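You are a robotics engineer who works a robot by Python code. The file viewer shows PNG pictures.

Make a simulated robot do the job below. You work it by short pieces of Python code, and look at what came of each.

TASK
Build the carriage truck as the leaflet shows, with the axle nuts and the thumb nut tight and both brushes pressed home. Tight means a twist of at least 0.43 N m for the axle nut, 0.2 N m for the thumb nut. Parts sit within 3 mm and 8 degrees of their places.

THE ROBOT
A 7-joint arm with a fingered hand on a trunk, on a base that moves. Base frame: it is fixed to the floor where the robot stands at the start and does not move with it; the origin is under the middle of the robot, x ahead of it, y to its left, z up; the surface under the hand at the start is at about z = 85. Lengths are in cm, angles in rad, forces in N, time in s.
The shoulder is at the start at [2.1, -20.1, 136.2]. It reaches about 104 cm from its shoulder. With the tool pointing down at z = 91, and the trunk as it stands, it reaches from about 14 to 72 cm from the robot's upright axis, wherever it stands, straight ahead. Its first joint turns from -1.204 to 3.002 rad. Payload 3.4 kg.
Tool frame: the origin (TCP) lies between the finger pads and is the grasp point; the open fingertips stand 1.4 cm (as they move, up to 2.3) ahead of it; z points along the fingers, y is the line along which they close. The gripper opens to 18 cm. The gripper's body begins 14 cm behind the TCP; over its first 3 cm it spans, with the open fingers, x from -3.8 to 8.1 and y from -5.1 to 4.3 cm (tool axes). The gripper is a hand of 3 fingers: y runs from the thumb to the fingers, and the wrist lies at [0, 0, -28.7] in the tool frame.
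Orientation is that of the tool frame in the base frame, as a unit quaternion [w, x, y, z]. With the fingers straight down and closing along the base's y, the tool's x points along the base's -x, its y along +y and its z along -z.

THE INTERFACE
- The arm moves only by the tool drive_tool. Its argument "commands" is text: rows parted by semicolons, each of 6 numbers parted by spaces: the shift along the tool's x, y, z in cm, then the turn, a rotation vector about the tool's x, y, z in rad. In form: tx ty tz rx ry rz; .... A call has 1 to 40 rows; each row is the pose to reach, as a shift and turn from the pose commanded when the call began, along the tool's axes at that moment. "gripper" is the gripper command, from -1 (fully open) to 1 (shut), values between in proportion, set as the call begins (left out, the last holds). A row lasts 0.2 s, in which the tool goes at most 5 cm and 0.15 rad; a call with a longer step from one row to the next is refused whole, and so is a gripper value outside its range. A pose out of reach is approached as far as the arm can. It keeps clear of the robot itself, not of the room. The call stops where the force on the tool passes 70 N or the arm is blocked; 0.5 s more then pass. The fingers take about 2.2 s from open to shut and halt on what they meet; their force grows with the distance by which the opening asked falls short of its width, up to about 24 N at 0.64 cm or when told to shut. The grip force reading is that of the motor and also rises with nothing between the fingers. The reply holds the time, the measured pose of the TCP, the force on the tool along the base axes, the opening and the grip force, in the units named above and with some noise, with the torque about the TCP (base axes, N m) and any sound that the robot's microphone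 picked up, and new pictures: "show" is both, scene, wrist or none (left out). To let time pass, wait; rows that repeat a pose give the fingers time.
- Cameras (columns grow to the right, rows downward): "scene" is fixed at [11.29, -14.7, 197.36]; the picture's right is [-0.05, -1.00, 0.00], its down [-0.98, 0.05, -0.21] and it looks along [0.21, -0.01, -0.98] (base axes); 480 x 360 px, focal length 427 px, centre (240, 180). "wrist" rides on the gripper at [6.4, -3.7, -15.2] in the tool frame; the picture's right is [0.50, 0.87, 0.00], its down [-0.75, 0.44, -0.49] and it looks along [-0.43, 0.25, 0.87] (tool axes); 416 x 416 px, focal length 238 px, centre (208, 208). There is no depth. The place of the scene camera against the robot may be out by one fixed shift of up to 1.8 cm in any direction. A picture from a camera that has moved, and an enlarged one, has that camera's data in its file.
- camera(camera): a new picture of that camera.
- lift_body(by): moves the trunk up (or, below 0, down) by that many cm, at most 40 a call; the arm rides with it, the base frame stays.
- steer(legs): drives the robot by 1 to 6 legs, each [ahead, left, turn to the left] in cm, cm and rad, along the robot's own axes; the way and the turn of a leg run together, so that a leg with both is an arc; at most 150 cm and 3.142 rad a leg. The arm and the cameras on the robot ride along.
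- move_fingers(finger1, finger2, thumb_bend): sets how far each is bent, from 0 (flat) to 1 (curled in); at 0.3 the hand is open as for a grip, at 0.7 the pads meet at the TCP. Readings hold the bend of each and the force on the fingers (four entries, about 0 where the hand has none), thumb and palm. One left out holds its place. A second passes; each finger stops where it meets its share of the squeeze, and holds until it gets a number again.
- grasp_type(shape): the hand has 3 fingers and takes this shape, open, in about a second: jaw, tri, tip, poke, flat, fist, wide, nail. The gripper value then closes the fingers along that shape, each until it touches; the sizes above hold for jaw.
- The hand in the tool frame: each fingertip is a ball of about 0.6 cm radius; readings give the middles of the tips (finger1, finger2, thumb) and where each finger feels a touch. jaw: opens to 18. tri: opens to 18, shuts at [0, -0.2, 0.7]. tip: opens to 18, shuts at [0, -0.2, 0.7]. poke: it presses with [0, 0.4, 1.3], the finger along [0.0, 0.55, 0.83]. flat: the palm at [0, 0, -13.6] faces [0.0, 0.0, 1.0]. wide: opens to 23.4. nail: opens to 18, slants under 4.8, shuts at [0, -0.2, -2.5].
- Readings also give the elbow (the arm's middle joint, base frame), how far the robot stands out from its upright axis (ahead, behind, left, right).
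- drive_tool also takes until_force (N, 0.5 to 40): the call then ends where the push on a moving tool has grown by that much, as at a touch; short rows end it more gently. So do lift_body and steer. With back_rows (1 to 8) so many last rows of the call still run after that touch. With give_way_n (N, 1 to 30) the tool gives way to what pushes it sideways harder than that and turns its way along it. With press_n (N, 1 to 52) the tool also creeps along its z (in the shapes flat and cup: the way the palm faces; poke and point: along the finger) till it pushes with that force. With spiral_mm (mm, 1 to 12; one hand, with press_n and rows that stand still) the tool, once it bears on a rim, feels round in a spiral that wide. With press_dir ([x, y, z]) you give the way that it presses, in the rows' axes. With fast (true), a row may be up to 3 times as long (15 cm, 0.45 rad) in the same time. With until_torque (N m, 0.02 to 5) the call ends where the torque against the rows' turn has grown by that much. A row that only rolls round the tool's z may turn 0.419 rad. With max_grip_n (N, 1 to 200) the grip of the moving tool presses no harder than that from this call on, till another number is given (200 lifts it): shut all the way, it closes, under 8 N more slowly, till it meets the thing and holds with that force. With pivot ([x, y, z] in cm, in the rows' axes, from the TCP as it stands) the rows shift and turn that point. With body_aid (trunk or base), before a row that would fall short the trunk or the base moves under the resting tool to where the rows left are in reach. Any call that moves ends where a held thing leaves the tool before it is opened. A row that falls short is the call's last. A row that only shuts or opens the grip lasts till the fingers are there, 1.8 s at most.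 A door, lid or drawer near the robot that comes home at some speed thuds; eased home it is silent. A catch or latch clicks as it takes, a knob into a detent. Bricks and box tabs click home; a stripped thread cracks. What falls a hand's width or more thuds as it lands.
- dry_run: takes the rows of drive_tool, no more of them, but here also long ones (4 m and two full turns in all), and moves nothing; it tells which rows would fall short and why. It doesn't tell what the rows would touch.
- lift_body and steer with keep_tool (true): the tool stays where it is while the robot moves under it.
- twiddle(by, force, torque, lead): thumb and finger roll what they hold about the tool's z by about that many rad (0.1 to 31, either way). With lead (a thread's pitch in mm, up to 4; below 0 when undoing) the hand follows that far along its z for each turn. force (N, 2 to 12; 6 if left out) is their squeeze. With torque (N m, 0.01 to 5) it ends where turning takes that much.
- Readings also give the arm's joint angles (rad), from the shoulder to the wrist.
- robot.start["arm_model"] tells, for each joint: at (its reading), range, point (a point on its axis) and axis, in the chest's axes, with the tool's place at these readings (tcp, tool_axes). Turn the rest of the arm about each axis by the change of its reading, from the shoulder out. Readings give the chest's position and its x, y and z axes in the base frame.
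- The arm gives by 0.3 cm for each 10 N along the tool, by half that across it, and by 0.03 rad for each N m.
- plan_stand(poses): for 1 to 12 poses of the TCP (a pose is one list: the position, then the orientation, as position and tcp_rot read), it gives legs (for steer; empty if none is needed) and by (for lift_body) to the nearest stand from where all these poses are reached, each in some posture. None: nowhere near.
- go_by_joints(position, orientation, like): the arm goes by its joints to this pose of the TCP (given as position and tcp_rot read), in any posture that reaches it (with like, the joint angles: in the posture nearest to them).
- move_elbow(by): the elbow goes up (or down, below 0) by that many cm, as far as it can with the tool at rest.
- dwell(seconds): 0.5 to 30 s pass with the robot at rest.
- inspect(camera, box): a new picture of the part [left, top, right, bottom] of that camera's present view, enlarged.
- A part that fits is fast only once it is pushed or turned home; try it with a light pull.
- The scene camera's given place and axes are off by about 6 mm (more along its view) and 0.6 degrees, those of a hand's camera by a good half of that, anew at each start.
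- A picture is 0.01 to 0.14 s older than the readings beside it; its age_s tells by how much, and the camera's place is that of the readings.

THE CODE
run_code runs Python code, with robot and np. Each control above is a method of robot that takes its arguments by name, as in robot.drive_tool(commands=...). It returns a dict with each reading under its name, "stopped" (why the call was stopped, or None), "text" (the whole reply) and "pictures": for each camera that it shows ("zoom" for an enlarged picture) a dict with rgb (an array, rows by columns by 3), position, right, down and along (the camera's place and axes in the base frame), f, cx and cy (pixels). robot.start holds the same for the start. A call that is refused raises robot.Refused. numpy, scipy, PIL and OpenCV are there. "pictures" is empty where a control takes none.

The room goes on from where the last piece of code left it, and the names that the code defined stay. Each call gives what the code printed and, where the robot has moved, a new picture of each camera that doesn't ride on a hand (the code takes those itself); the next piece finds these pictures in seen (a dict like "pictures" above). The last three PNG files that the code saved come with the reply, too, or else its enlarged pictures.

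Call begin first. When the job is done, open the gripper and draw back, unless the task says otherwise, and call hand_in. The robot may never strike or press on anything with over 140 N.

Request:
begin()

```text
The code runs in /workdir/runs/start0.
time: 0.0
position: [32.54, -54.76, 113.76]
tcp_rot: [-0.001, -0.001, 1.0, 0.0]
wrist_force: [-0.3, 0.6, 0.4]
wrist_torque: [0.0, 0.0, -0.03]
finger_gap: 17.97
finger_force: 0.1
shape: jaw
bend: [0.3, 0.3, 0.3]
finger forces: [0.0, 0.0, 0.0, 0.0, 0.0, 0.1]
fingertips: [[8.24, 4.8, 0.7], [-8.34, 4.82, 0.76], [0.03, -9.58, 0.75]]
joint angles: [1.056, 1.855, -0.958, 2.189, 1.744, -1.583, -1.196]
elbow: [-4.29, -57.66, 141.65]
trunk travel left (down, up): [-46.8, 7.5]
robot x, y, heading: [-0.09, 0.08, 0.0]
stands out: [41.7, 25.8, 23.6, 66.0]
chest position: [0.14, -0.81, 136.24]
chest axes: [[1.0, 0.0, -0.0038], [0.0, 1.0, 0.0063], [0.0038, -0.0063, 1.0]]
at 0 s; pictures: scene
```

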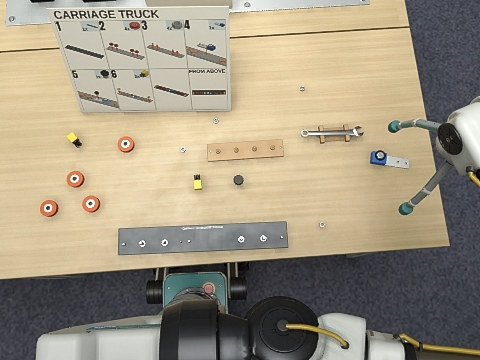

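```python
from PIL import Image
import json
print({k:v for k,v in robot.start.items() if k not in('pictures','text')})
def save(p,name,s=1):
    im=Image.fromarray(p['rgb'] if isinstance(p,dict) else p)
    if s!=1: im=im.resize((int(im.width*s),int(im.height*s)),Image.LANCZOS)
    im.save(name)
r=robot.inspect(camera='scene',box=[45,0,240,120]); p=r['pictures']['zoom']; print(p['rgb'].shape, r['text']); save(p,'a.png',2)
r=robot.inspect(camera='scene',box=[20,110,260,270]); save(r['pictures']['zoom'],'b.png',2)
r=robot.inspect(camera='scene',box=[200,70,440,260]); save(r['pictures']['zoom'],'c.png',2)
```

```text
{'stopped': None, 'time': 0.0, 'position': [32.54, -54.76, 113.76], 'tcp_rot': [-0.001, -0.001, 1.0, 0.0], 'wrist_force': [-0.3, 0.6, 0.4], 'wrist_torque': [0.0, 0.0, -0.03], 'finger_gap': 17.97, 'finger_force': 0.1, 'shape': 'jaw', 'bend': [0.3, 0.3, 0.3], 'finger forces': [0.0, 0.0, 0.0, 0.0, 0.0, 0.1], 'fingertips': [[8.24, 4.8, 0.7], [-8.34, 4.82, 0.76], [0.03, -9.58, 0.75]], 'joint angles': [1.056, 1.855, -0.958, 2.189, 1.744, -1.583, -1.196], 'elbow': [-4.29, -57.66, 141.65], 'trunk travel left (down, up)': [-46.8, 7.5], 'robot x, y, heading': [-0.09, 0.08, 0.0], 'stands out': [41.7, 25.8, 23.6, 66.0], 'chest position': [0.14, -0.81, 136.24], 'chest axes': [[1.0, 0.0, -0.0038], [0.0, 1.0, 0.0063], [0.0038, -0.0063, 1.0]], 'arm_model': {'at': [1.05662, 1.85598, -0.95836, 2.18847, 1.74376, -1.58371, -1.19538], 'range': [[-1.15192, 2.96706], [-0.40143, 2.56563], [-2.56563, 2.56563], [0.03491, 2.51327], [-2.86234, 2.86234], [-2.00713, 2.00713], [-3.00197, 3.00197]], 'point': [[1.88, -11.75, 0.13], [1.88, -19.24, 0.18], [-0.95, -30.31, 1.84], [-4.44, -56.87, 6.1], [7.28, -55.62, 6.83], [32.18, -52.9, 7.19], [32.2, -52.97, 1.7]], 'axis': [[0.0, -1.0, 0.0063],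 [-0.4911, -0.0055, -0.8711], [-0.2451, -0.9587, 0.1442], [-0.0787, 0.1679, 0.9827], [0.9297, 0.3681, 0.0116], [0.368, -0.9298, 0.0133], [0.0036, -0.0128, -0.9999]], 'slides': [False, False, False, False, False, False, False], 'tcp': [32.28, -53.27, -21.52], 'tool_axes': [[-1.0, -0.0014, -0.0036], [-0.0013, 0.9999, -0.0128], [0.0036, -0.0128, -0.9999]]}}
(360, 480, 3) 2.46 times; it has an f, cx and cy of its own
at 0 s; pictures: a.png, b.png, c.png
```

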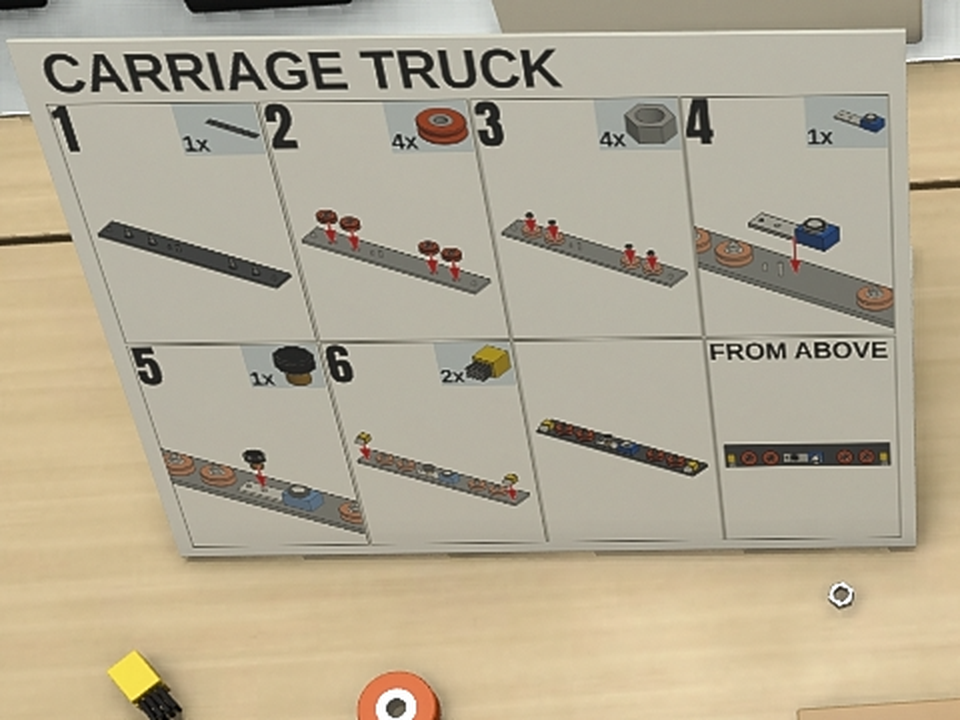

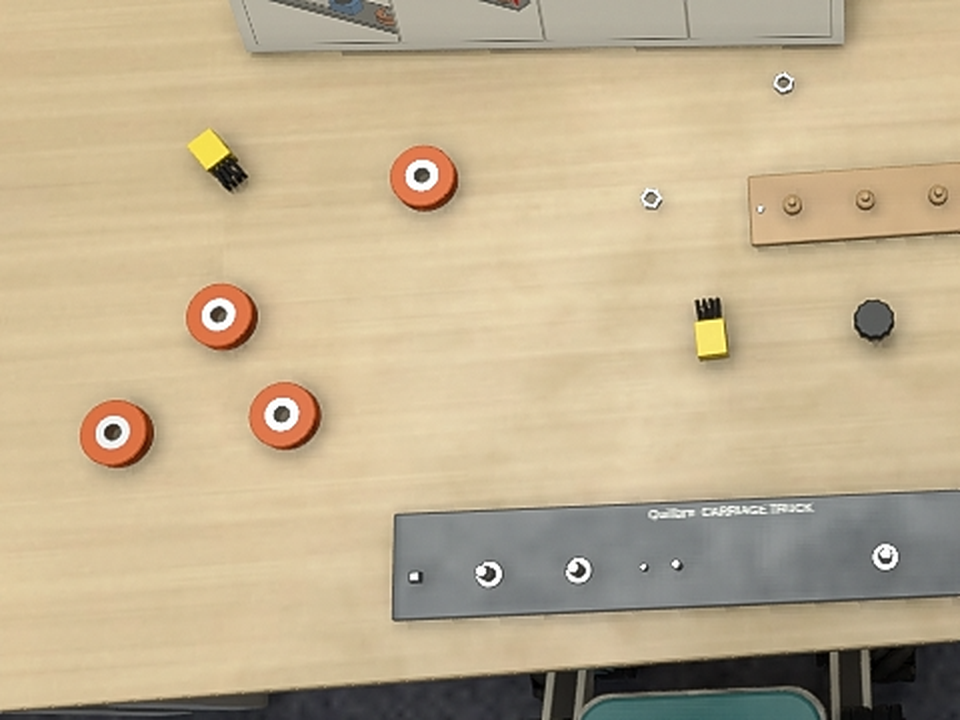

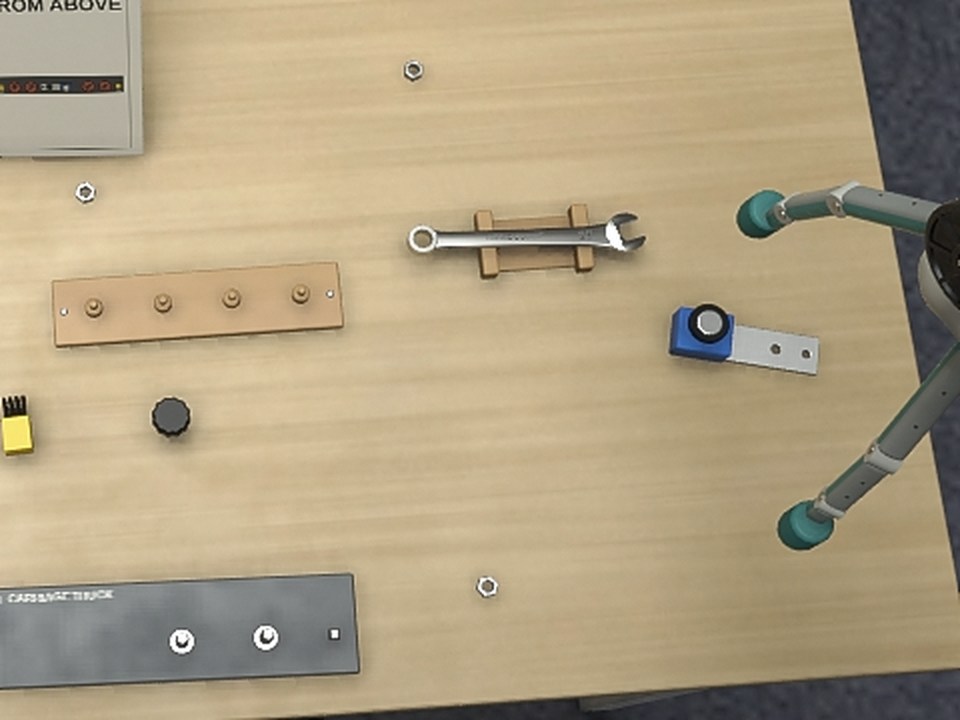

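```python
def zoom(cam,box,name=None,s=2):
    r=robot.inspect(camera=cam,box=[int(b) for b in box]); p=r['pictures']['zoom']
    if name: save(p,name,s)
    return p
zoom('scene',[150,60,230,120],'a.png');zoom('scene',[70,62,160,118],'b.png');zoom('scene',[150,15,230,75],'c.png')
```

```text
at 0 s; pictures: a.png, b.png, c.png
```

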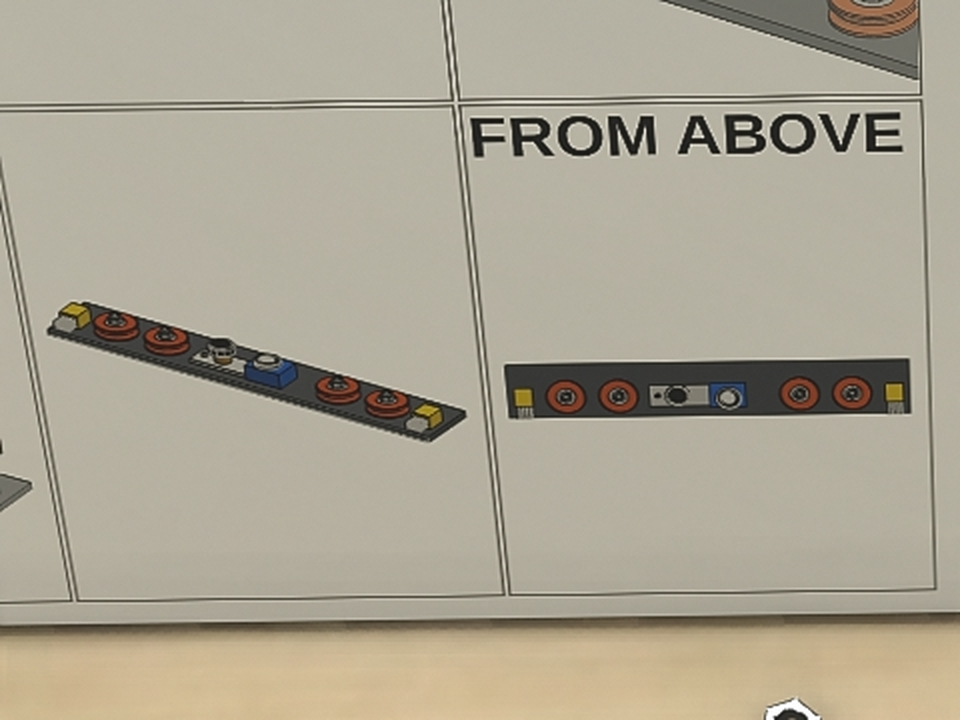

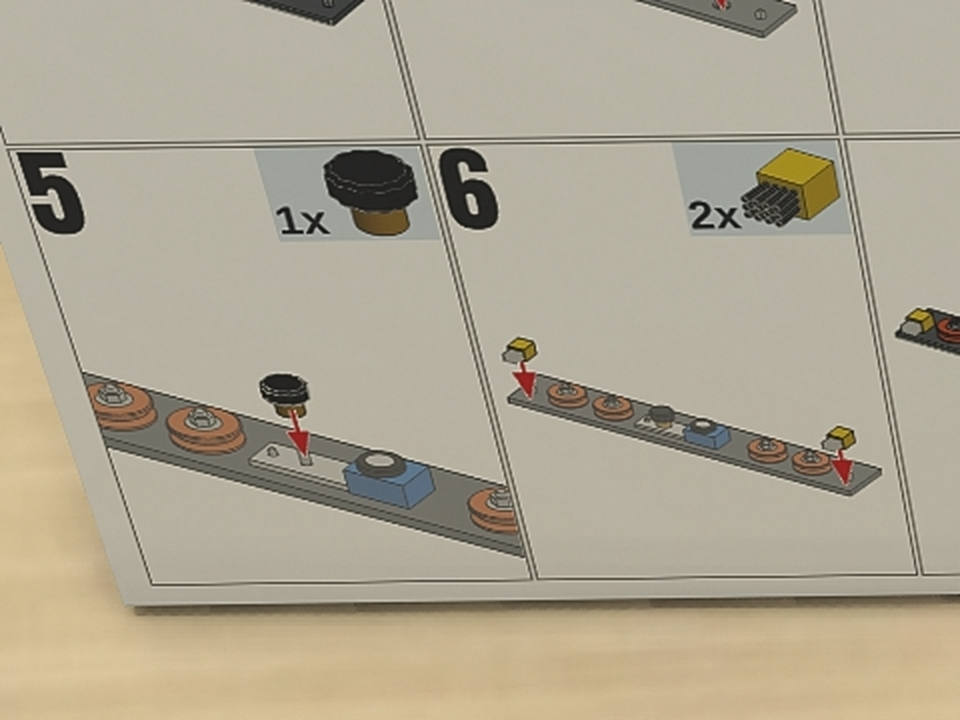

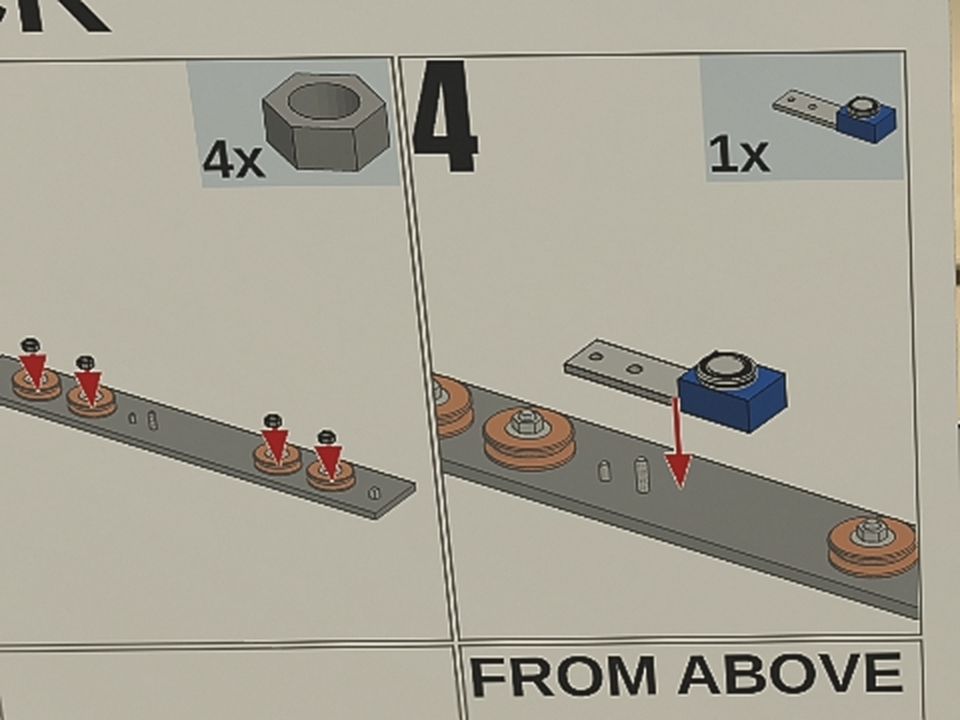

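```python
zoom('scene',[110,205,200,272],'a.png');zoom('scene',[200,110,290,177],'b.png')
r=robot.camera(camera='wrist'); save(r['pictures']['wrist'],'c.png',2)
print({k:v for k,v in r['pictures']['wrist'].items() if k!='rgb'})
print({k:v for k,v in robot.start['pictures']['scene'].items() if k!='rgb'})
```

```text
{'position': array([ 26.07, -58.42, 128.98]), 'right': array([-5.006e-01,  8.656e-01,  5.000e-04]), 'down': array([0.7546, 0.4361, 0.4905]), 'along': array([ 0.4244,  0.2459, -0.8715]), 'f': 238.0, 'cx': 208.0, 'cy': 208.0, 'age_s': 0.029}
{'position': array([ 11.29, -14.7 , 197.36]), 'right': array([-0.0499, -0.9988,  0.    ]), 'down': array([-0.9759,  0.0488, -0.2129]), 'along': array([ 0.2126, -0.0106, -0.9771]), 'f': 426.8, 'cx': 240.0, 'cy': 180.0, 'age_s': 0.045}
at 0 s; pictures: a.png, b.png, c.png
```

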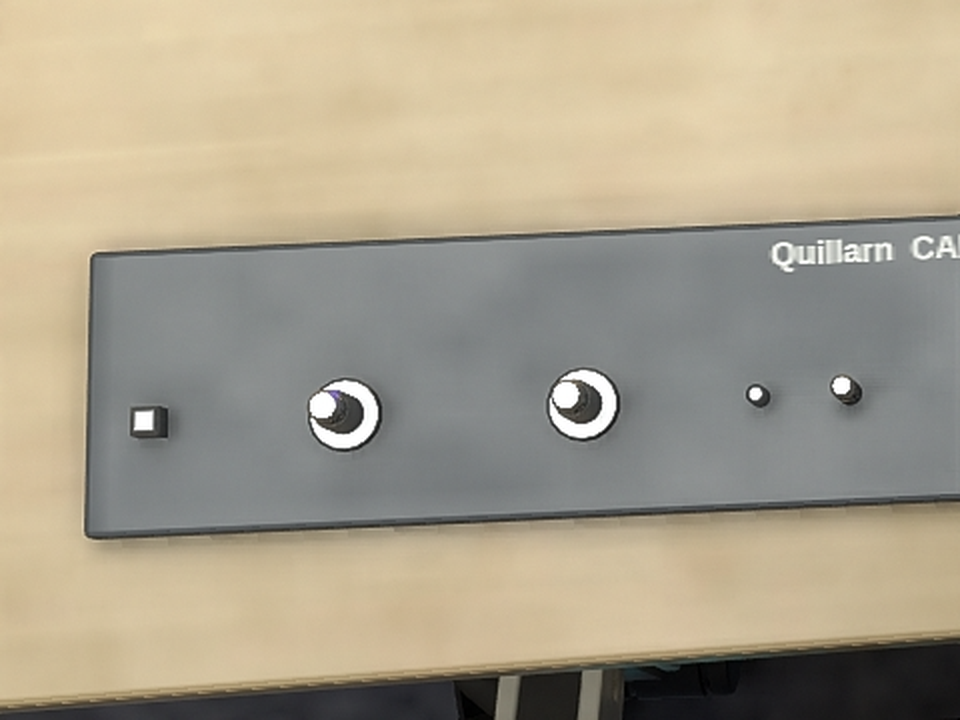

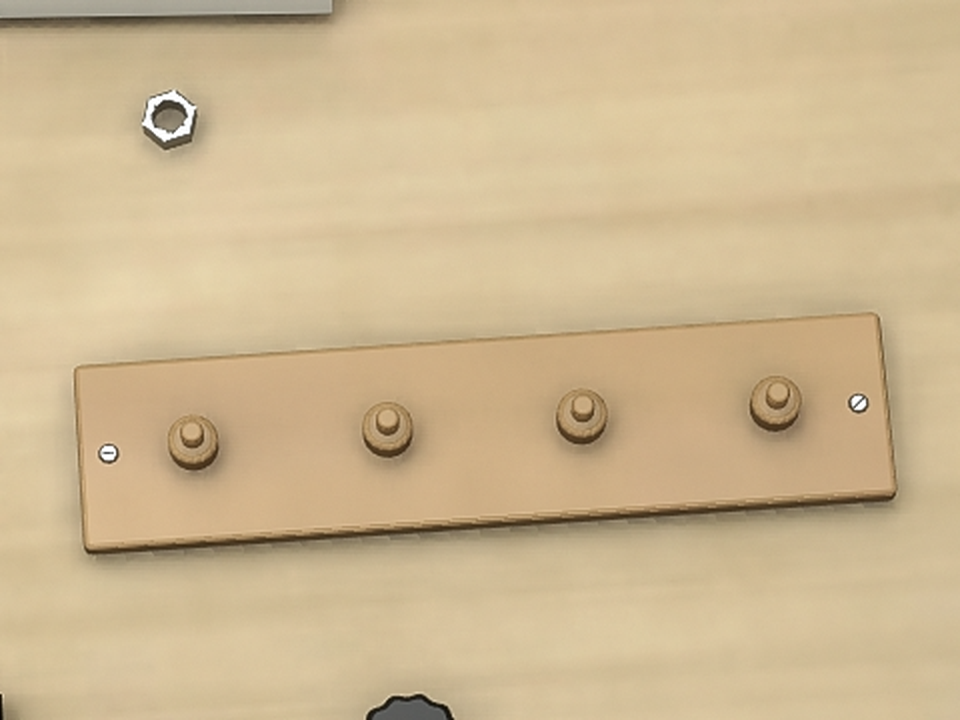

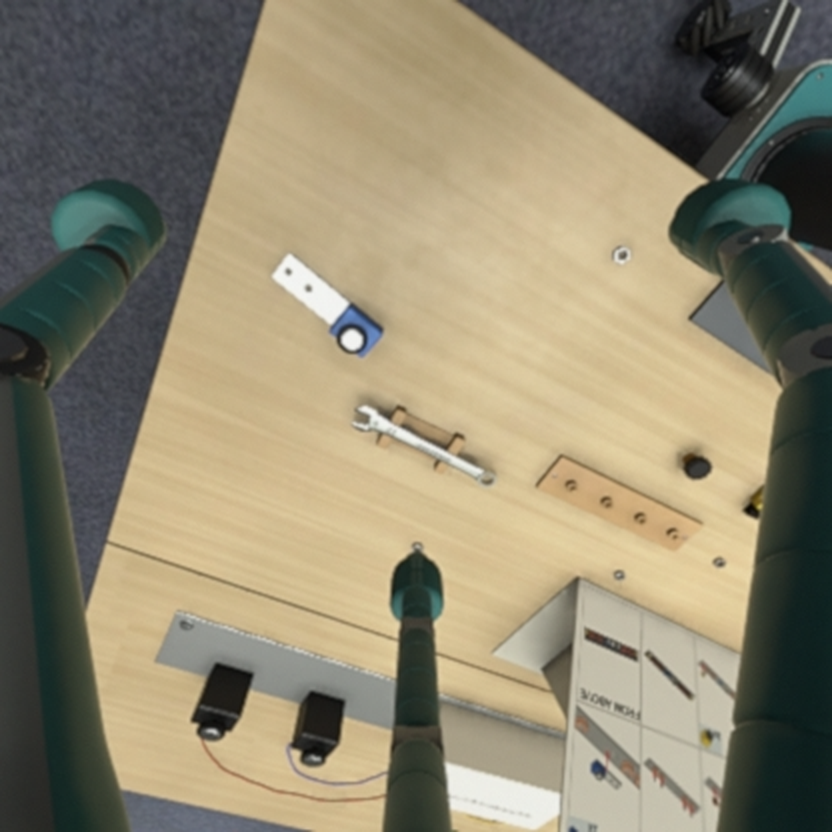

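```python
from scipy.spatial.transform import Rotation as Rot
import cv2
np.set_printoptions(precision=3,suppress=True,linewidth=150)
def ray(p,u,v):
    d=p['along']+p['right']*(u-p['cx'])/p['f']+p['down']*(v-p['cy'])/p['f']
    return np.array(p['position'],float),d/np.linalg.norm(d)
def onz(p,u,v,z):
    o,d=ray(p,u,v); return o+d*(z-o[2])/d[2]
def proj(p,X):
    d=np.array(X,float)-p['position']; z=d@p['along']
    return np.array([p['cx']+p['f']*(d@p['right'])/z,p['cy']+p['f']*(d@p['down'])/z])
S=robot.start['pictures']['scene']
pts={'w1':(126,144),'w2':(75.5,178.5),'w3':(91,203.5),'w4':(49,208),'b1':(72,137),'b2':(198,185),'n1':(183,149.5),'n2':(216,120.5),'n3':(302.5,89),'n4':(322,225),'thumb':(238.5,180),'sens':(378,157),'senshole':(402,164),'ring':(305.5,133),'open':(357,131),'pegL':(123.7,244),'ax1':(142,243.5),'ax2':(164.5,242.5),'pin':(181,241.5),'stud':(189,241),'ax3':(241,239),'ax4':(263.5,238.5),'pegR':(282,237.5),'plateNL':(118,255),'plateNR':(288,247),'plateFL':(118.5,229),'plateFR':(286.5,222),'leafL':(81,112),'leafR':(232,110),'post1':(218,151.5),'post4':(272.5,147.5)}
for k,(u,v) in pts.items(): print(k,onz(S,u,v,85.5))
W=r['pictures']['wrist']
for k,(u,v) in {'n4':(622,255),'n3':(417,547),'n2':(619,575),'n1':(719,562),'ring':(487,477)}.items():
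    o1,d1=ray(W,u/2,v/2);o2,d2=ray(S,*pts[k]); t=np.linalg.lstsq(np.c_[d1,-d2],o2-o1,rcond=None)[0]; print(k,o1+t[0]*d1,o2+t[1]*d2)
zoom('scene',[290,110,370,170],'a.png');zoom('scene',[355,135,420,185],'b.png');zoom('scene',[185,160,255,205],'c.png')
```

```text
w1 [47.239 14.697 85.5  ]
w2 [38.244 28.171 85.5  ]
w3 [31.232 23.85  85.5  ]
w4 [30.58  34.915 85.5  ]
b1 [49.983 29.503 85.5  ]
b2 [34.822 -4.622 85.5  ]
n1 [44.899 -0.826 85.5  ]
n2 [ 52.786 -10.123  85.5  ]
n3 [ 60.919 -34.782  85.5  ]
n4 [ 22.494 -36.786  85.5  ]
thumb [ 35.649 -15.512  85.5  ]
sens [ 40.141 -53.644  85.5  ]
senshole [ 37.866 -59.894  85.5  ]
ring [ 47.934 -34.553  85.5  ]
open [ 47.803 -48.752  85.5  ]
pegL [20.143 15.108 85.5  ]
ax1 [20.035 10.361 85.5  ]
ax2 [20.001  4.519 85.5  ]
pin [20.045  0.229 85.5  ]
stud [20.07  -1.852 85.5  ]
ax3 [ 19.911 -15.388  85.5  ]
ax4 [ 19.748 -21.248  85.5  ]
pegR [ 19.766 -26.079  85.5  ]
plateNL [17.395 16.557 85.5  ]
plateNR [ 17.244 -27.46   85.5  ]
plateFL [24.108 16.499 85.5  ]
plateFR [ 23.745 -27.546  85.5  ]
leafL [57.149 27.251 85.5  ]
leafR [ 55.645 -14.686  85.5  ]
post1 [ 43.858 -10.329  85.5  ]
post4 [ 44.248 -25.221  85.5  ]
n4 [ 23.936 -37.165  82.373] [ 22.814 -37.416  82.31 ]
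n3 [ 63.85  -36.403  84.885] [ 61.715 -35.104  83.705]
n2 [ 55.206 -10.546  84.459] [ 53.411 -10.054  83.814]
n1 [46.925 -0.859 84.403] [45.361 -0.635 83.961]
ring [ 50.052 -35.273  85.545] [ 48.158 -34.674  84.818]
at 0 s; pictures: a.png, b.png, c.png
```

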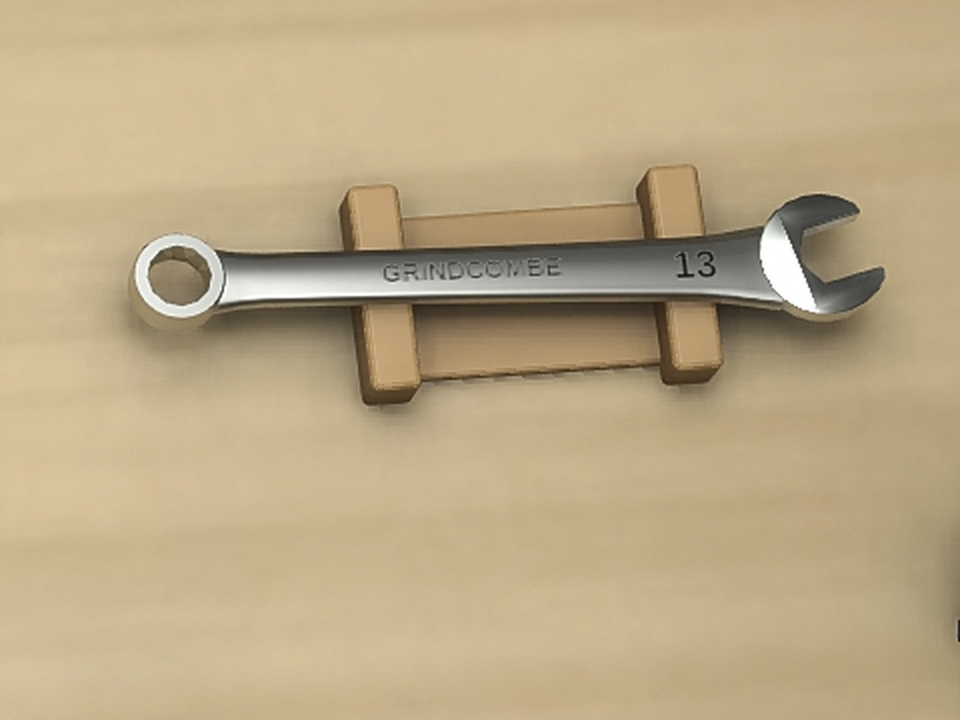

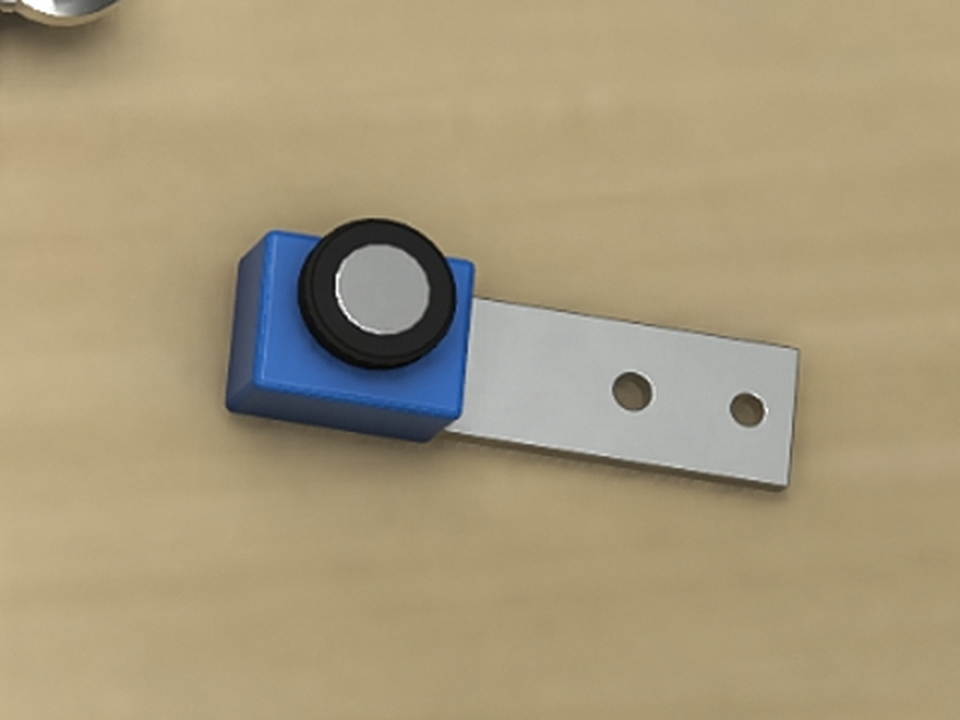

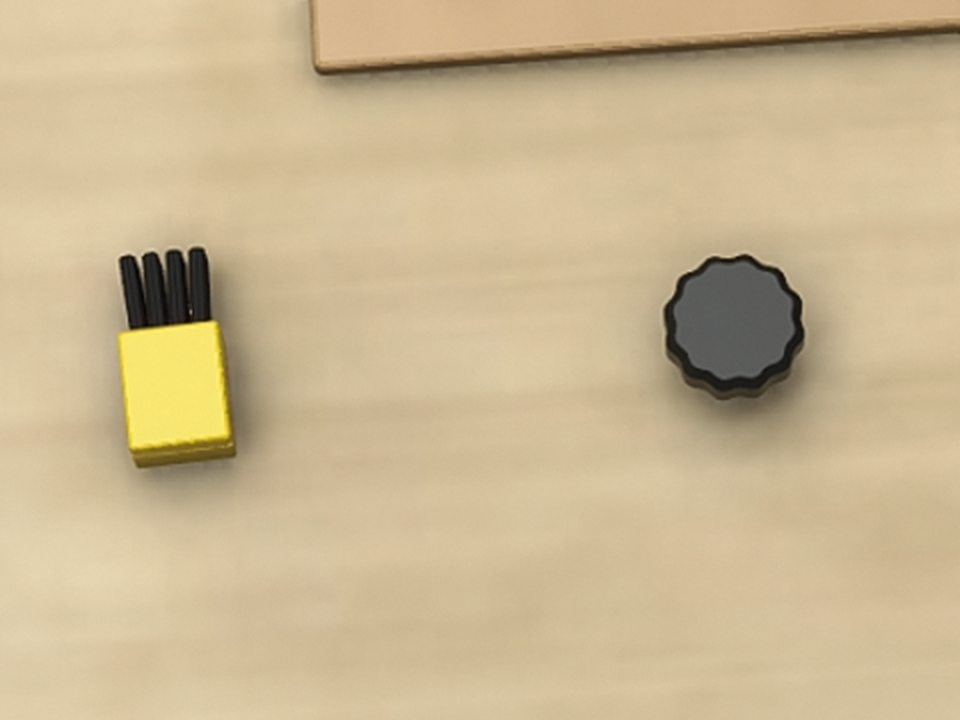

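```python
R0=np.diag([-1.,1,-1])
def Rz(a): return Rot.from_rotvec([0,0,a]).as_matrix()
def RD(yaw): return Rz(yaw)@R0
def q2R(q): return Rot.from_quat([q[1],q[2],q[3],q[0]]).as_matrix()
def R2q(R):
    q=Rot.from_matrix(R).as_quat(); return [float(q[3]),float(q[0]),float(q[1]),float(q[2])]
class G: pass
g=G(); g.last=robot.start
def upd(r):
    if 'position' in r: g.last=r
    return r
def P(): return np.array(g.last['position'],float)
def RR(): return q2R(g.last['tcp_rot'])
def yawof(R): 
    M=R@R0.T; return np.arctan2(M[1,0],M[0,0])
def rows_to(p0,Ra,wps,step=4.0,rstep=0.13):
    rows=[];pc=p0.copy();Rc=Ra.copy()
    for (p1,R1) in wps:
        p1=np.array(p1,float)
        rv=Rot.from_matrix(Rc.T@R1).as_rotvec()
        n=max(1,int(np.ceil(max(np.linalg.norm(p1-pc)/step,np.linalg.norm(rv)/rstep))))
        for i in range(1,n+1):
            s=i/n; p=pc+(p1-pc)*s; R=Rc@Rot.from_rotvec(rv*s).as_matrix()
            rows.append(np.r_[Ra.T@(p-p0),Rot.from_matrix(Ra.T@R).as_rotvec()])
        pc=p1;Rc=R1
    return rows
def fmt(rows): return '; '.join(' '.join('%.4f'%x for x in r) for r in rows)
def dry(p,R):
    rows=rows_to(P(),RR(),[(p,R)],step=15,rstep=0.5)
    return robot.dry_run(commands=fmt(rows))['text']
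for p in [(21.5,15,88),(21.5,10,88),(21.5,-2,88),(21.5,-26,88),(32,35,86),(52,29,86),(63,-35,86),(41,-54,86)]:
    for yaw in (0,1.57,-1.57,3.0):
        print(p,yaw,dry(p,RD(yaw))[:400].replace('\n',' | '))
```

```text
rt: row 2, 3, 4, 5 (row 2: joint 4 at its end (1 is at the shoulder); short by 14.3 cm and 0.314 rad; another posture of the arm reaches the last pose; with body_aid the robot looks for a place from which the rows are in reach) | fingertips at the last pose, as now bent (base frame): [[26.3, 18.4, 87.3], [26.3, 1.8, 87.3], [11.9, 10.1, 87.3]]
(21.5, 10, 88) 3.0 would fall short: row 2, 3, 4, 5, 6 (row 2: joint 4 at its end (1 is at the shoulder); short by 9.9 cm and 0.401 rad; another posture of the arm reaches the last pose; with body_aid the robot looks for a place from which the rows are in reach) | fingertips at the last pose, as now bent (base frame): [[29.0, 4.2, 87.3], [12.6, 6.6, 87.3], [22.8, 19.7, 87.3]]
(21.5, -2, 88) 0 would fall short: row 1, 2, 3, 4 (row 1: joint 4 at its end (1 is at the shoulder); short by 1.0 cm and 0.0 rad; another posture of the arm reaches the last pose; with body_aid the robot looks for a place from which the rows are in reach) | fingertips at the last pose, as now bent (base frame): [[13.1, 3.0, 87.3], [29.7, 2.9, 87.4], [21.4, -11.5, 87.4]]
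(21.5, -2, 88) 1.57 would fall short: row 1, 2, 3, 4 (row 1: joint 4 at its end (1 is at the shoulder); short by 1.0 cm and 0.017 rad; another posture of the arm reaches the last pose; with body_aid the robot looks for a place from which the rows are in reach) | fingertips at the last pose, as now bent (base frame): [[16.6, -10.1, 87.3], [16.7, 6.5, 87.3], [31.0, -1.9, 87.4]]
(21.5, -2, 88) -1.57 would fall short: row 1, 2, 3, 4 (row 1: joint 4 at its end (1 is at the shoulder); short by 1.0 cm and 0.017 rad; another posture of the arm reaches the last pose; with body_aid the robot looks for a place from which the rows are in reach) | fingertips at the last pose, as now bent (base frame): [[26.2, 6.4, 87.3], [26.2, -10.2, 87.4], [11.8, -1.9, 87.3]]
(21.5, -2, 88) 3.0 would fall short: row 2, 3, 4, 5, 6 (row 2: joint 4 at its end (1 is at the shoulder); short by 6.3 cm and 0.314 rad; another posture of the arm reaches the last pose; with body_aid the robot looks for a place from which the rows are in reach) | fingertips at the last pose, as now bent (base frame): [[29.0, -7.8, 87.4], [12.5, -5.4, 87.3], [22.8, 7.7, 87.3]]
(21.5, -26, 88) 0 would fall short: row 2, 3 (row 2: joint 4 at its end (1 is at the shoulder); short by 11.9 cm and 0.0 rad; another posture of the arm reaches the last pose; with body_aid the robot looks for a place from which the rows are in reach) | fingertips at the last pose, as now bent (base frame): [[13.1, -21.0, 87.4], [29.7, -21.1, 87.4], [21.4, -35.5, 87.4]]
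(21.5, -26, 88) 1.57 would fall short: row 2, 3, 4 (row 2: joint 4 at its end (1 is at the shoulder); short by 5.5 cm and 0.192 rad; another posture of the arm reaches the last pose; with body_aid the robot looks for a place from which the rows are in reach) | fingertips at the last pose, as now bent (base frame): [[16.6, -34.1, 87.4], [16.6, -17.5, 87.4], [31.0, -25.9, 87.4]]
(21.5, -26, 88) -1.57 would fall short: row 2, 3, 4 (row 2: joint 4 at its end (1 is at the shoulder); short by 5.3 cm and 0.209 rad; another posture of the arm reaches the last pose; with body_aid the robot looks for a place from which the rows are in reach) | fingertips at the last pose, as now bent (base frame): [[26.2, -17.6, 87.4], [26.2, -34.2, 87.4], [11.8, -25.9, 87.4]]
(21.5, -26, 88) 3.0 would fall short: row 3, 4, 5, 6 (row 3: joint 4 at its end (1 is at the shoulder); short by 5.1 cm and 0.367 rad; another posture of the arm reaches the last pose; with body_aid the robot looks for a place from which the rows are in reach) | fingertips at the last pose, as now bent (base frame): [[29.0, -31.8, 87.4], [12.5, -29.4, 87.4], [22.8, -16.3, 87.4]]
(32, 35, 86) 0 would fall short: row 2, 3, 4, 5, 6, 7 (row 2: joint 4 at its end (1 is at the shoulder); short by 10.2 cm and 0.0 rad; no clear posture reaches the last pose from here; it does with the base 7.1 cm ahead and 7.1 to the left; it does with the tool turned by [0.192, 0.192, 0.0] rad about the base axes; with body_aid the robot looks for a place from which the rows are in reach) | fingertips at the las
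(32, 35, 86) 1.57 would fall short: row 2, 3, 4, 5, 6, 7 (row 2: joint 4 at its end (1 is at the shoulder); short by 10.2 cm and 0.175 rad; no clear posture reaches the last pose from here; it does with the base 7.1 cm ahead and 7.1 to the left; it does with the tool turned by [0.192, 0.192, 0.0] rad about the base axes; with body_aid the robot looks for a place from which the rows are in reach) | fingertips at the l
(32, 35, 86) -1.57 would fall short: row 2, 3, 4, 5, 6, 7 (row 2: joint 4 at its end (1 is at the shoulder); short by 10.2 cm and 0.175 rad; no clear posture reaches the last pose from here; it does with the base 7.1 cm ahead and 7.1 to the left; it does with the tool turned by [0.192, 0.192, 0.0] rad about the base axes; with body_aid the robot looks for a place from which the rows are in reach) | fingertips at the l
(32, 35, 86) 3.0 would fall short: row 2, 3, 4, 5, 6, 7 (row 2: joint 4 at its end (1 is at the shoulder); short by 10.2 cm and 0.314 rad; no clear posture reaches the last pose from here; it does with the base 7.1 cm ahead and 7.1 to the left; it does with the tool turned by [0.262, -0.035, 0.0] rad about the base axes; with body_aid the robot looks for a place from which the rows are in reach) | fingertips at the 
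(52, 29, 86) 0 every row is in reach | fingertips at the last pose, as now bent (base frame): [[43.7, 33.9, 85.3], [60.3, 33.9, 85.4], [52.0, 19.5, 85.4]]
(52, 29, 86) 1.57 every row is in reach | fingertips at the last pose, as now bent (base frame): [[47.2, 20.8, 85.4], [47.2, 37.4, 85.3], [61.6, 29.1, 85.4]]
(52, 29, 86) -1.57 every row is in reach | fingertips at the last pose, as now bent (base frame): [[56.8, 37.4, 85.3], [56.8, 20.8, 85.4], [42.4, 29.1, 85.3]]
(52, 29, 86) 3.0 would fall short: row 7 (row 7: joint 7 at its end (1 is at the shoulder); short by 3.6 cm and 0.122 rad; the last pose is in reach with the trunk moved by -15.0 cm; with body_aid the robot looks for a place from which the rows are in reach) | fingertips at the last pose, as now bent (base frame): [[59.5, 23.2, 85.4], [43.1, 25.6, 85.3], [53.3, 38.6, 85.3]]
(63, -35, 86) 0 every row is in reach | fingertips at the last pose, as now bent (base frame): [[54.6, -30.1, 85.4], [71.2, -30.1, 85.5], [62.9, -44.5, 85.5]]
(63, -35, 86) 1.57 every row is in reach | fingertips at the last pose, as now bent (base frame): [[58.1, -43.2, 85.5], [58.1, -26.6, 85.4], [72.5, -34.9, 85.5]]
(63, -35, 86) -1.57 every row is in reach | fingertips at the last pose, as now bent (base frame): [[67.7, -26.6, 85.5], [67.7, -43.2, 85.5], [53.3, -34.9, 85.4]]
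(63, -35, 86) 3.0 would fall short: row 5, 6 (row 5: joint 7 at its end (1 is at the shoulder); short by 6.4 cm and 0.419 rad; another posture of the arm reaches the last pose; with body_aid the robot looks for a place from which the rows are in reach) | fingertips at the last pose, as now bent (base frame): [[70.5, -40.8, 85.5], [54.0, -38.5, 85.5], [64.3, -25.4, 85.5]]
(41, -54, 86) 0 every row is in reach | fingertips at the last pose, as now bent (base frame): [[32.6, -49.1, 85.4], [49.2, -49.1, 85.5], [40.9, -63.5, 85.5]]
(41, -54, 86) 1.57 every row is in reach | fingertips at the last pose, as now bent (base frame): [[36.1, -62.2, 85.5], [36.1, -45.6, 85.4], [50.5, -53.9, 85.5]]
(41, -54, 86) -1.57 every row is in reach | fingertips at the last pose, as now bent (base frame): [[45.7, -45.6, 85.5], [45.7, -62.2, 85.5], [31.3, -53.9, 85.4]]
(41, -54, 86) 3.0 would fall short: row 4, 5, 6 (row 4: joint 7 at its end (1 is at the shoulder); short by 1.3 cm and 0.14 rad; another posture of the arm reaches the last pose; with body_aid the robot looks for a place from which the rows are in reach) | fingertips at the last pose, as now bent (base frame): [[48.4, -59.8, 85.5], [32.0, -57.4, 85.4], [42.3, -44.4, 85.4]]
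at 0 s; pictures: scene
```

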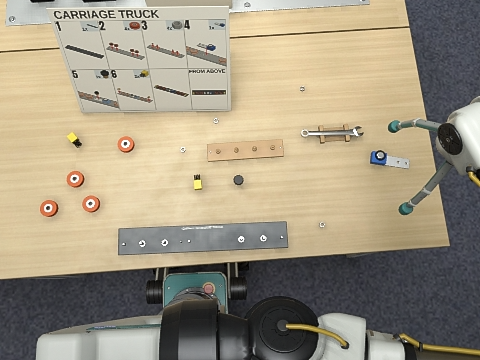

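```python
def brief(r):
    print('t',r.get('time'),'pos',r.get('position'),'yaw %.3f'%yawof(q2R(r['tcp_rot'])),'F',r.get('wrist_force'),'T',r.get('wrist_torque'),'gap',r.get('finger_gap'),'gf',r.get('finger_force'),'stop',r.get('stopped'))
def drive(rows,**kw):
    r=None
    r=upd(robot.drive_tool(commands=fmt(rows),**kw)); return r
def path(wps,step=4.0,rstep=0.13,**kw):
    rows=rows_to(P(),RR(),wps,step,rstep)
    assert len(rows)<=40,len(rows)
    return drive(rows,**kw)
def goto(p,yaw=None,R=None,step=4.0,fix=True,**kw):
    # yaw is continuous (unwrapped) against g.yaw
    p=np.array(p,float)
    if R is None:
        if yaw is None: yaw=g.yaw
        n=max(1,int(np.ceil(abs(yaw-g.yaw)/1.5)))
        p0=P(); wps=[(p0+(p-p0)*i/n,RD(g.yaw+(yaw-g.yaw)*i/n)) for i in range(1,n+1)]
        g.yaw=yaw; R=RD(yaw)
    else: wps=[(p,R)]
    r=path(wps,step,**kw)
    if r['stopped']: print('STOPPED',r['stopped']); return r
    if fix:
        e=np.linalg.norm(P()-p); er=np.linalg.norm(Rot.from_matrix(RR().T@R).as_rotvec())
        if e>1.0 or er>0.05: print('OFF',e,er,r['text'][:600])
        elif e>0.06 or er>0.005: r=path([(p,R)])
    return r
g.yaw=0
r=upd(robot.grasp_type(shape='nail')); print(r['text'])
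r=goto([34,-54,114],-3.4,gripper=0.5); print(r['text'])
def wcam(name=None,s=2):
    r=robot.camera(camera='wrist'); p=r['pictures']['wrist']
    if name: save(p,name,s)
    return p
wcam('a.png')
```

```text
time: 0.9
position: [32.53, -54.8, 113.71]
tcp_rot: [-0.001, -0.001, 1.0, 0.0]
wrist_force: [-0.4, -0.6, -0.7]
wrist_torque: [-0.01, -0.01, 0.02]
finger_gap: 17.97
finger_force: 0.0
shape: nail
bend: [0.3, 0.3, 0.3]
finger forces: [0.1, 0.0, 0.0, 0.0, 0.1, 0.1]
fingertips: [[8.24, 4.8, 0.7], [-8.34, 4.82, 0.76], [0.03, -9.58, 0.75]]
joint angles: [1.056, 1.855, -0.96, 2.187, 1.744, -1.583, -1.197]
elbow: [-4.29, -57.66, 141.65]
trunk travel left (down, up): [-46.8, 7.5]
robot x, y, heading: [-0.09, 0.08, 0.0]
stands out: [41.7, 25.8, 23.6, 66.0]
chest position: [0.14, -0.81, 136.24]
chest axes: [[1.0, 0.0, -0.0038], [0.0, 1.0, 0.0063], [0.0038, -0.0063, 1.0]]
time: 8.3
position: [33.97, -53.93, 114.05]
tcp_rot: [0.001, 0.991, -0.131, 0.0]
wrist_force: [0.0, -0.3, -0.2]
wrist_torque: [0.01, 0.02, 0.0]
finger_gap: 4.47
finger_force: 0.0
shape: nail
bend: [0.64, 0.64, 0.48]
finger forces: [0.0, 0.0, 0.0, 0.0, 0.0, 0.0]
fingertips: [[2.54, 1.44, -2.54], [-2.51, 1.51, -2.45], [-0.04, -2.87, -2.51]]
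joint angles: [0.944, 1.824, -0.852, 2.178, 1.744, -1.576, 2.243]
elbow: [-2.52, -58.26, 142.53]
joints allow a turn about the tool's z of: [0.698, -5.236]
trunk travel left (down, up): [-46.8, 7.5]
robot x, y, heading: [-0.09, 0.08, 0.0]
stands out: [43.6, 25.8, 23.6, 66.3]
chest position: [0.19, -0.85, 136.38]
chest axes: [[1.0, 0.0, -0.0039], [0.0, 1.0, 0.0063], [0.0039, -0.0063, 1.0]]
at 8 s; pictures: scene, a.png
```

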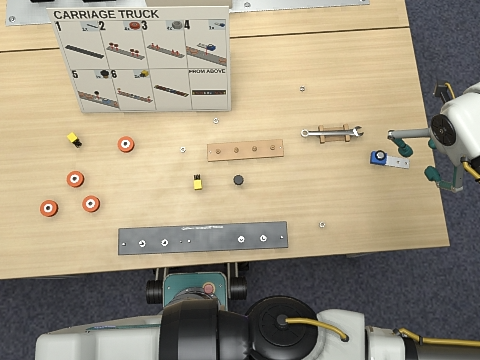

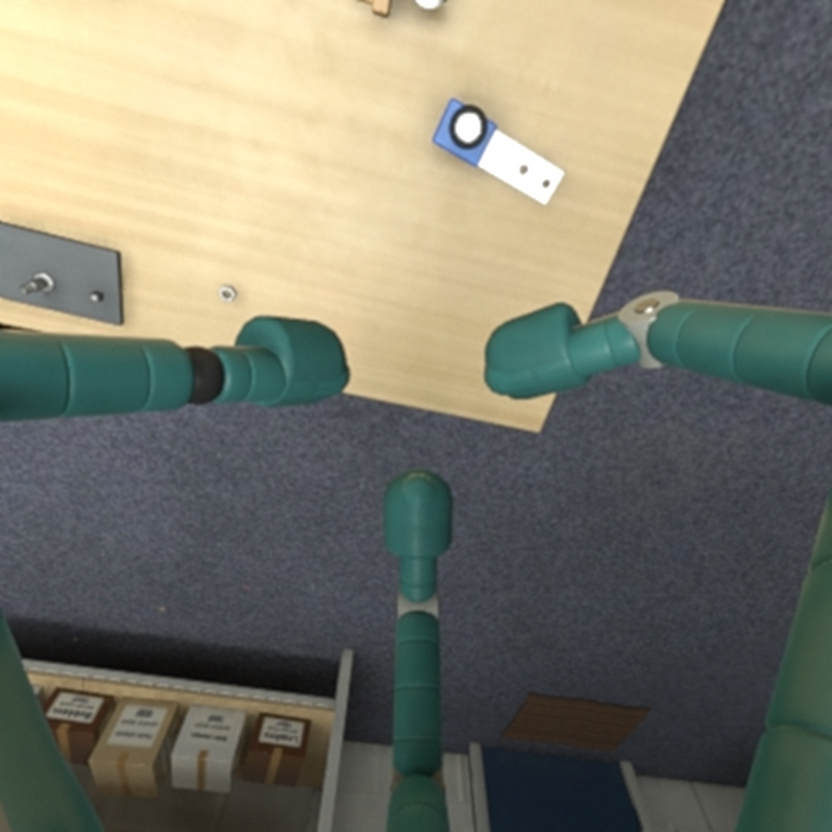

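```python
W=wcam()
for uv in [(345,650),(100,640),(20,620),(540,690),(480,745)]:
    print(onz(W,uv[0]/2,uv[1]/2,0))
print(onz(W,340/2,698/2,15), onz(W,30/2,660/2,15))
print(robot.plan_stand(poses=[[21.5,15,90]+R2q(RD(0)),[21.5,-26,90]+R2q(RD(0)),[32,35,86]+R2q(RD(0))])['text'])
```

```text
[-149.566  -71.288    0.   ]
[-169.062   30.395    0.   ]
[-163.811   61.283    0.   ]
[-155.929 -164.209    0.   ]
[-208.719 -152.729    0.   ]
[-159.176  -72.917   15.   ] [-164.155   47.668   15.   ]
legs: [[0.0, 7.5, 0.0]]
by: 0.0
at 8 s; pictures: scene
```

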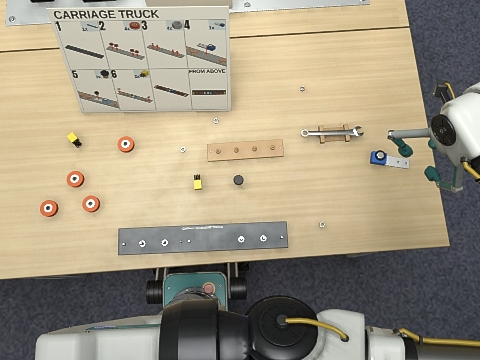

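```python
ref={}
for k,b in {'sp':[290,110,370,170],'plL':[110,205,190,265],'plR':[220,205,300,265],'wh':[30,160,110,220],'b1':[55,115,135,175],'mid':[170,135,250,195],'n23':[200,70,320,160]}.items(): ref[k]=zoom('scene',b)
r=goto([34,-54,114],0)
r=upd(robot.steer(legs=[[-20,20,0]])); print(r['text']); print({k:v for k,v in r['pictures']['scene'].items() if k!='rgb'})
```

```text
time: 17.8
position: [13.93, -33.14, 114.27]
tcp_rot: [0.002, 0.001, 1.0, 0.0]
wrist_force: [0.9, -0.1, 1.0]
wrist_torque: [-0.01, 0.02, -0.01]
finger_gap: 4.47
finger_force: 0.0
shape: nail
bend: [0.64, 0.64, 0.48]
finger forces: [0.0, 0.0, 0.0, 0.1, 0.0, 0.0]
fingertips: [[2.54, 1.44, -2.54], [-2.51, 1.51, -2.45], [-0.04, -2.87, -2.51]]
joint angles: [1.051, 1.808, -0.941, 2.159, 1.735, -1.6, -1.182]
elbow: [-22.93, -37.58, 141.16]
trunk travel left (down, up): [-47.0, 7.3]
robot x, y, heading: [-19.91, 20.32, -0.007]
stands out: [42.7, 27.2, 25.8, 65.3]
chest position: [-19.83, 20.61, 136.27]
chest axes: [[1.0, -0.0046, -0.0036], [0.0046, 1.0, -0.0013], [0.0037, 0.0013, 1.0]]
{'position': array([ 11.29, -14.7 , 197.36]), 'right': array([-0.05 , -0.999,  0.   ]), 'down': array([-0.976,  0.049, -0.213]), 'along': array([ 0.213, -0.011, -0.977]), 'f': 426.8, 'cx': 240.0, 'cy': 180.0, 'age_s': 0.044}
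at 18 s; pictures: scene, 059_zoom.png, 060_zoom.png, 061_zoom.png
```

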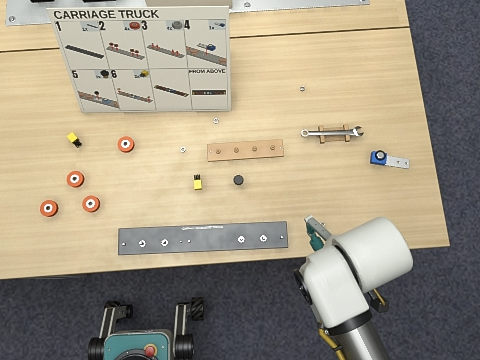

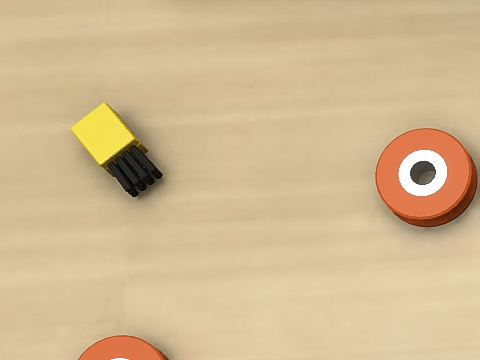

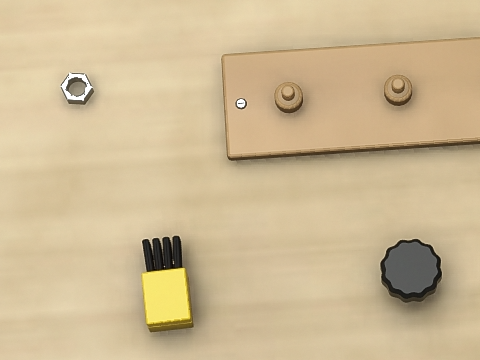

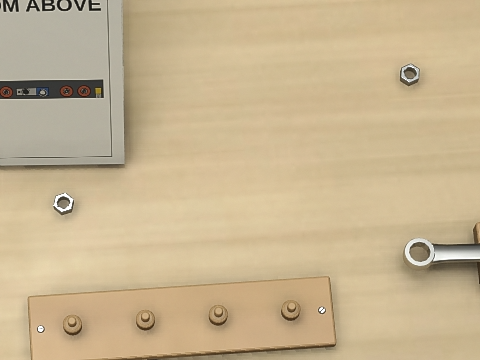

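```python
for p in [(21.5,15,88),(21.5,-2,88),(21.5,-26,88),(32,35,86),(48,15,86)]:
    print(p,dry(p,RD(0))[:300].replace('\n',' | '))
r=goto([24,-20,104],0,gripper=-0.6);brief(r)
r=goto([24,3,98],0);print(r['text'])
wcam('a.png')
```

```text
(21.5, 15, 88) every row is in reach | fingertips at the last pose, as now bent (base frame): [[19.0, 16.0, 90.5], [24.0, 16.1, 90.4], [21.5, 11.7, 90.5]]
(21.5, -2, 88) every row is in reach | fingertips at the last pose, as now bent (base frame): [[19.0, -1.0, 90.4], [24.0, -0.9, 90.3], [21.5, -5.3, 90.4]]
(21.5, -26, 88) every row is in reach | fingertips at the last pose, as now bent (base frame): [[19.0, -25.0, 90.3], [24.0, -24.9, 90.2], [21.5, -29.3, 90.3]]
(32, 35, 86) every row is in reach | fingertips at the last pose, as now bent (base frame): [[29.5, 36.0, 88.5], [34.5, 36.1, 88.4], [32.0, 31.7, 88.5]]
(48, 15, 86) every row is in reach | fingertips at the last pose, as now bent (base frame): [[45.5, 16.0, 88.5], [50.5, 16.1, 88.4], [48.0, 11.7, 88.5]]
t 21.9 pos [24.02, -19.93, 103.97] yaw -0.004 F [-0.1, 1.0, -0.1] T [-0.01, 0.06, -0.01] gap 14.52 gf 0.0 stop None
time: 24.4
position: [24.14, 2.91, 97.98]
tcp_rot: [0.0, -0.001, 1.0, 0.001]
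wrist_force: [0.8, -0.5, 0.2]
wrist_torque: [0.0, -0.02, 0.0]
finger_gap: 14.52
finger_force: 0.1
shape: nail
bend: [0.38, 0.38, 0.38]
finger forces: [0.0, 0.1, 0.0, 0.0, 0.1, 0.0]
fingertips: [[6.68, 3.87, 0.8], [-6.7, 3.9, 0.88], [-0.03, -7.83, 0.72]]
joint angles: [0.951, 0.881, -1.162, 2.274, 1.215, -1.744, -0.297]
elbow: [4.39, -27.81, 121.85]
joints allow a turn about the tool's z of: [3.316, -2.618]
trunk travel left (down, up): [-47.0, 7.3]
robot x, y, heading: [-19.91, 20.29, -0.007]
stands out: [52.6, 27.1, 25.8, 56.3]
chest position: [-19.67, 19.8, 136.42]
chest axes: [[1.0, -0.0045, -0.0051], [0.0045, 1.0, 0.0045], [0.0051, -0.0045, 1.0]]
at 24 s; pictures: scene, a.png
```

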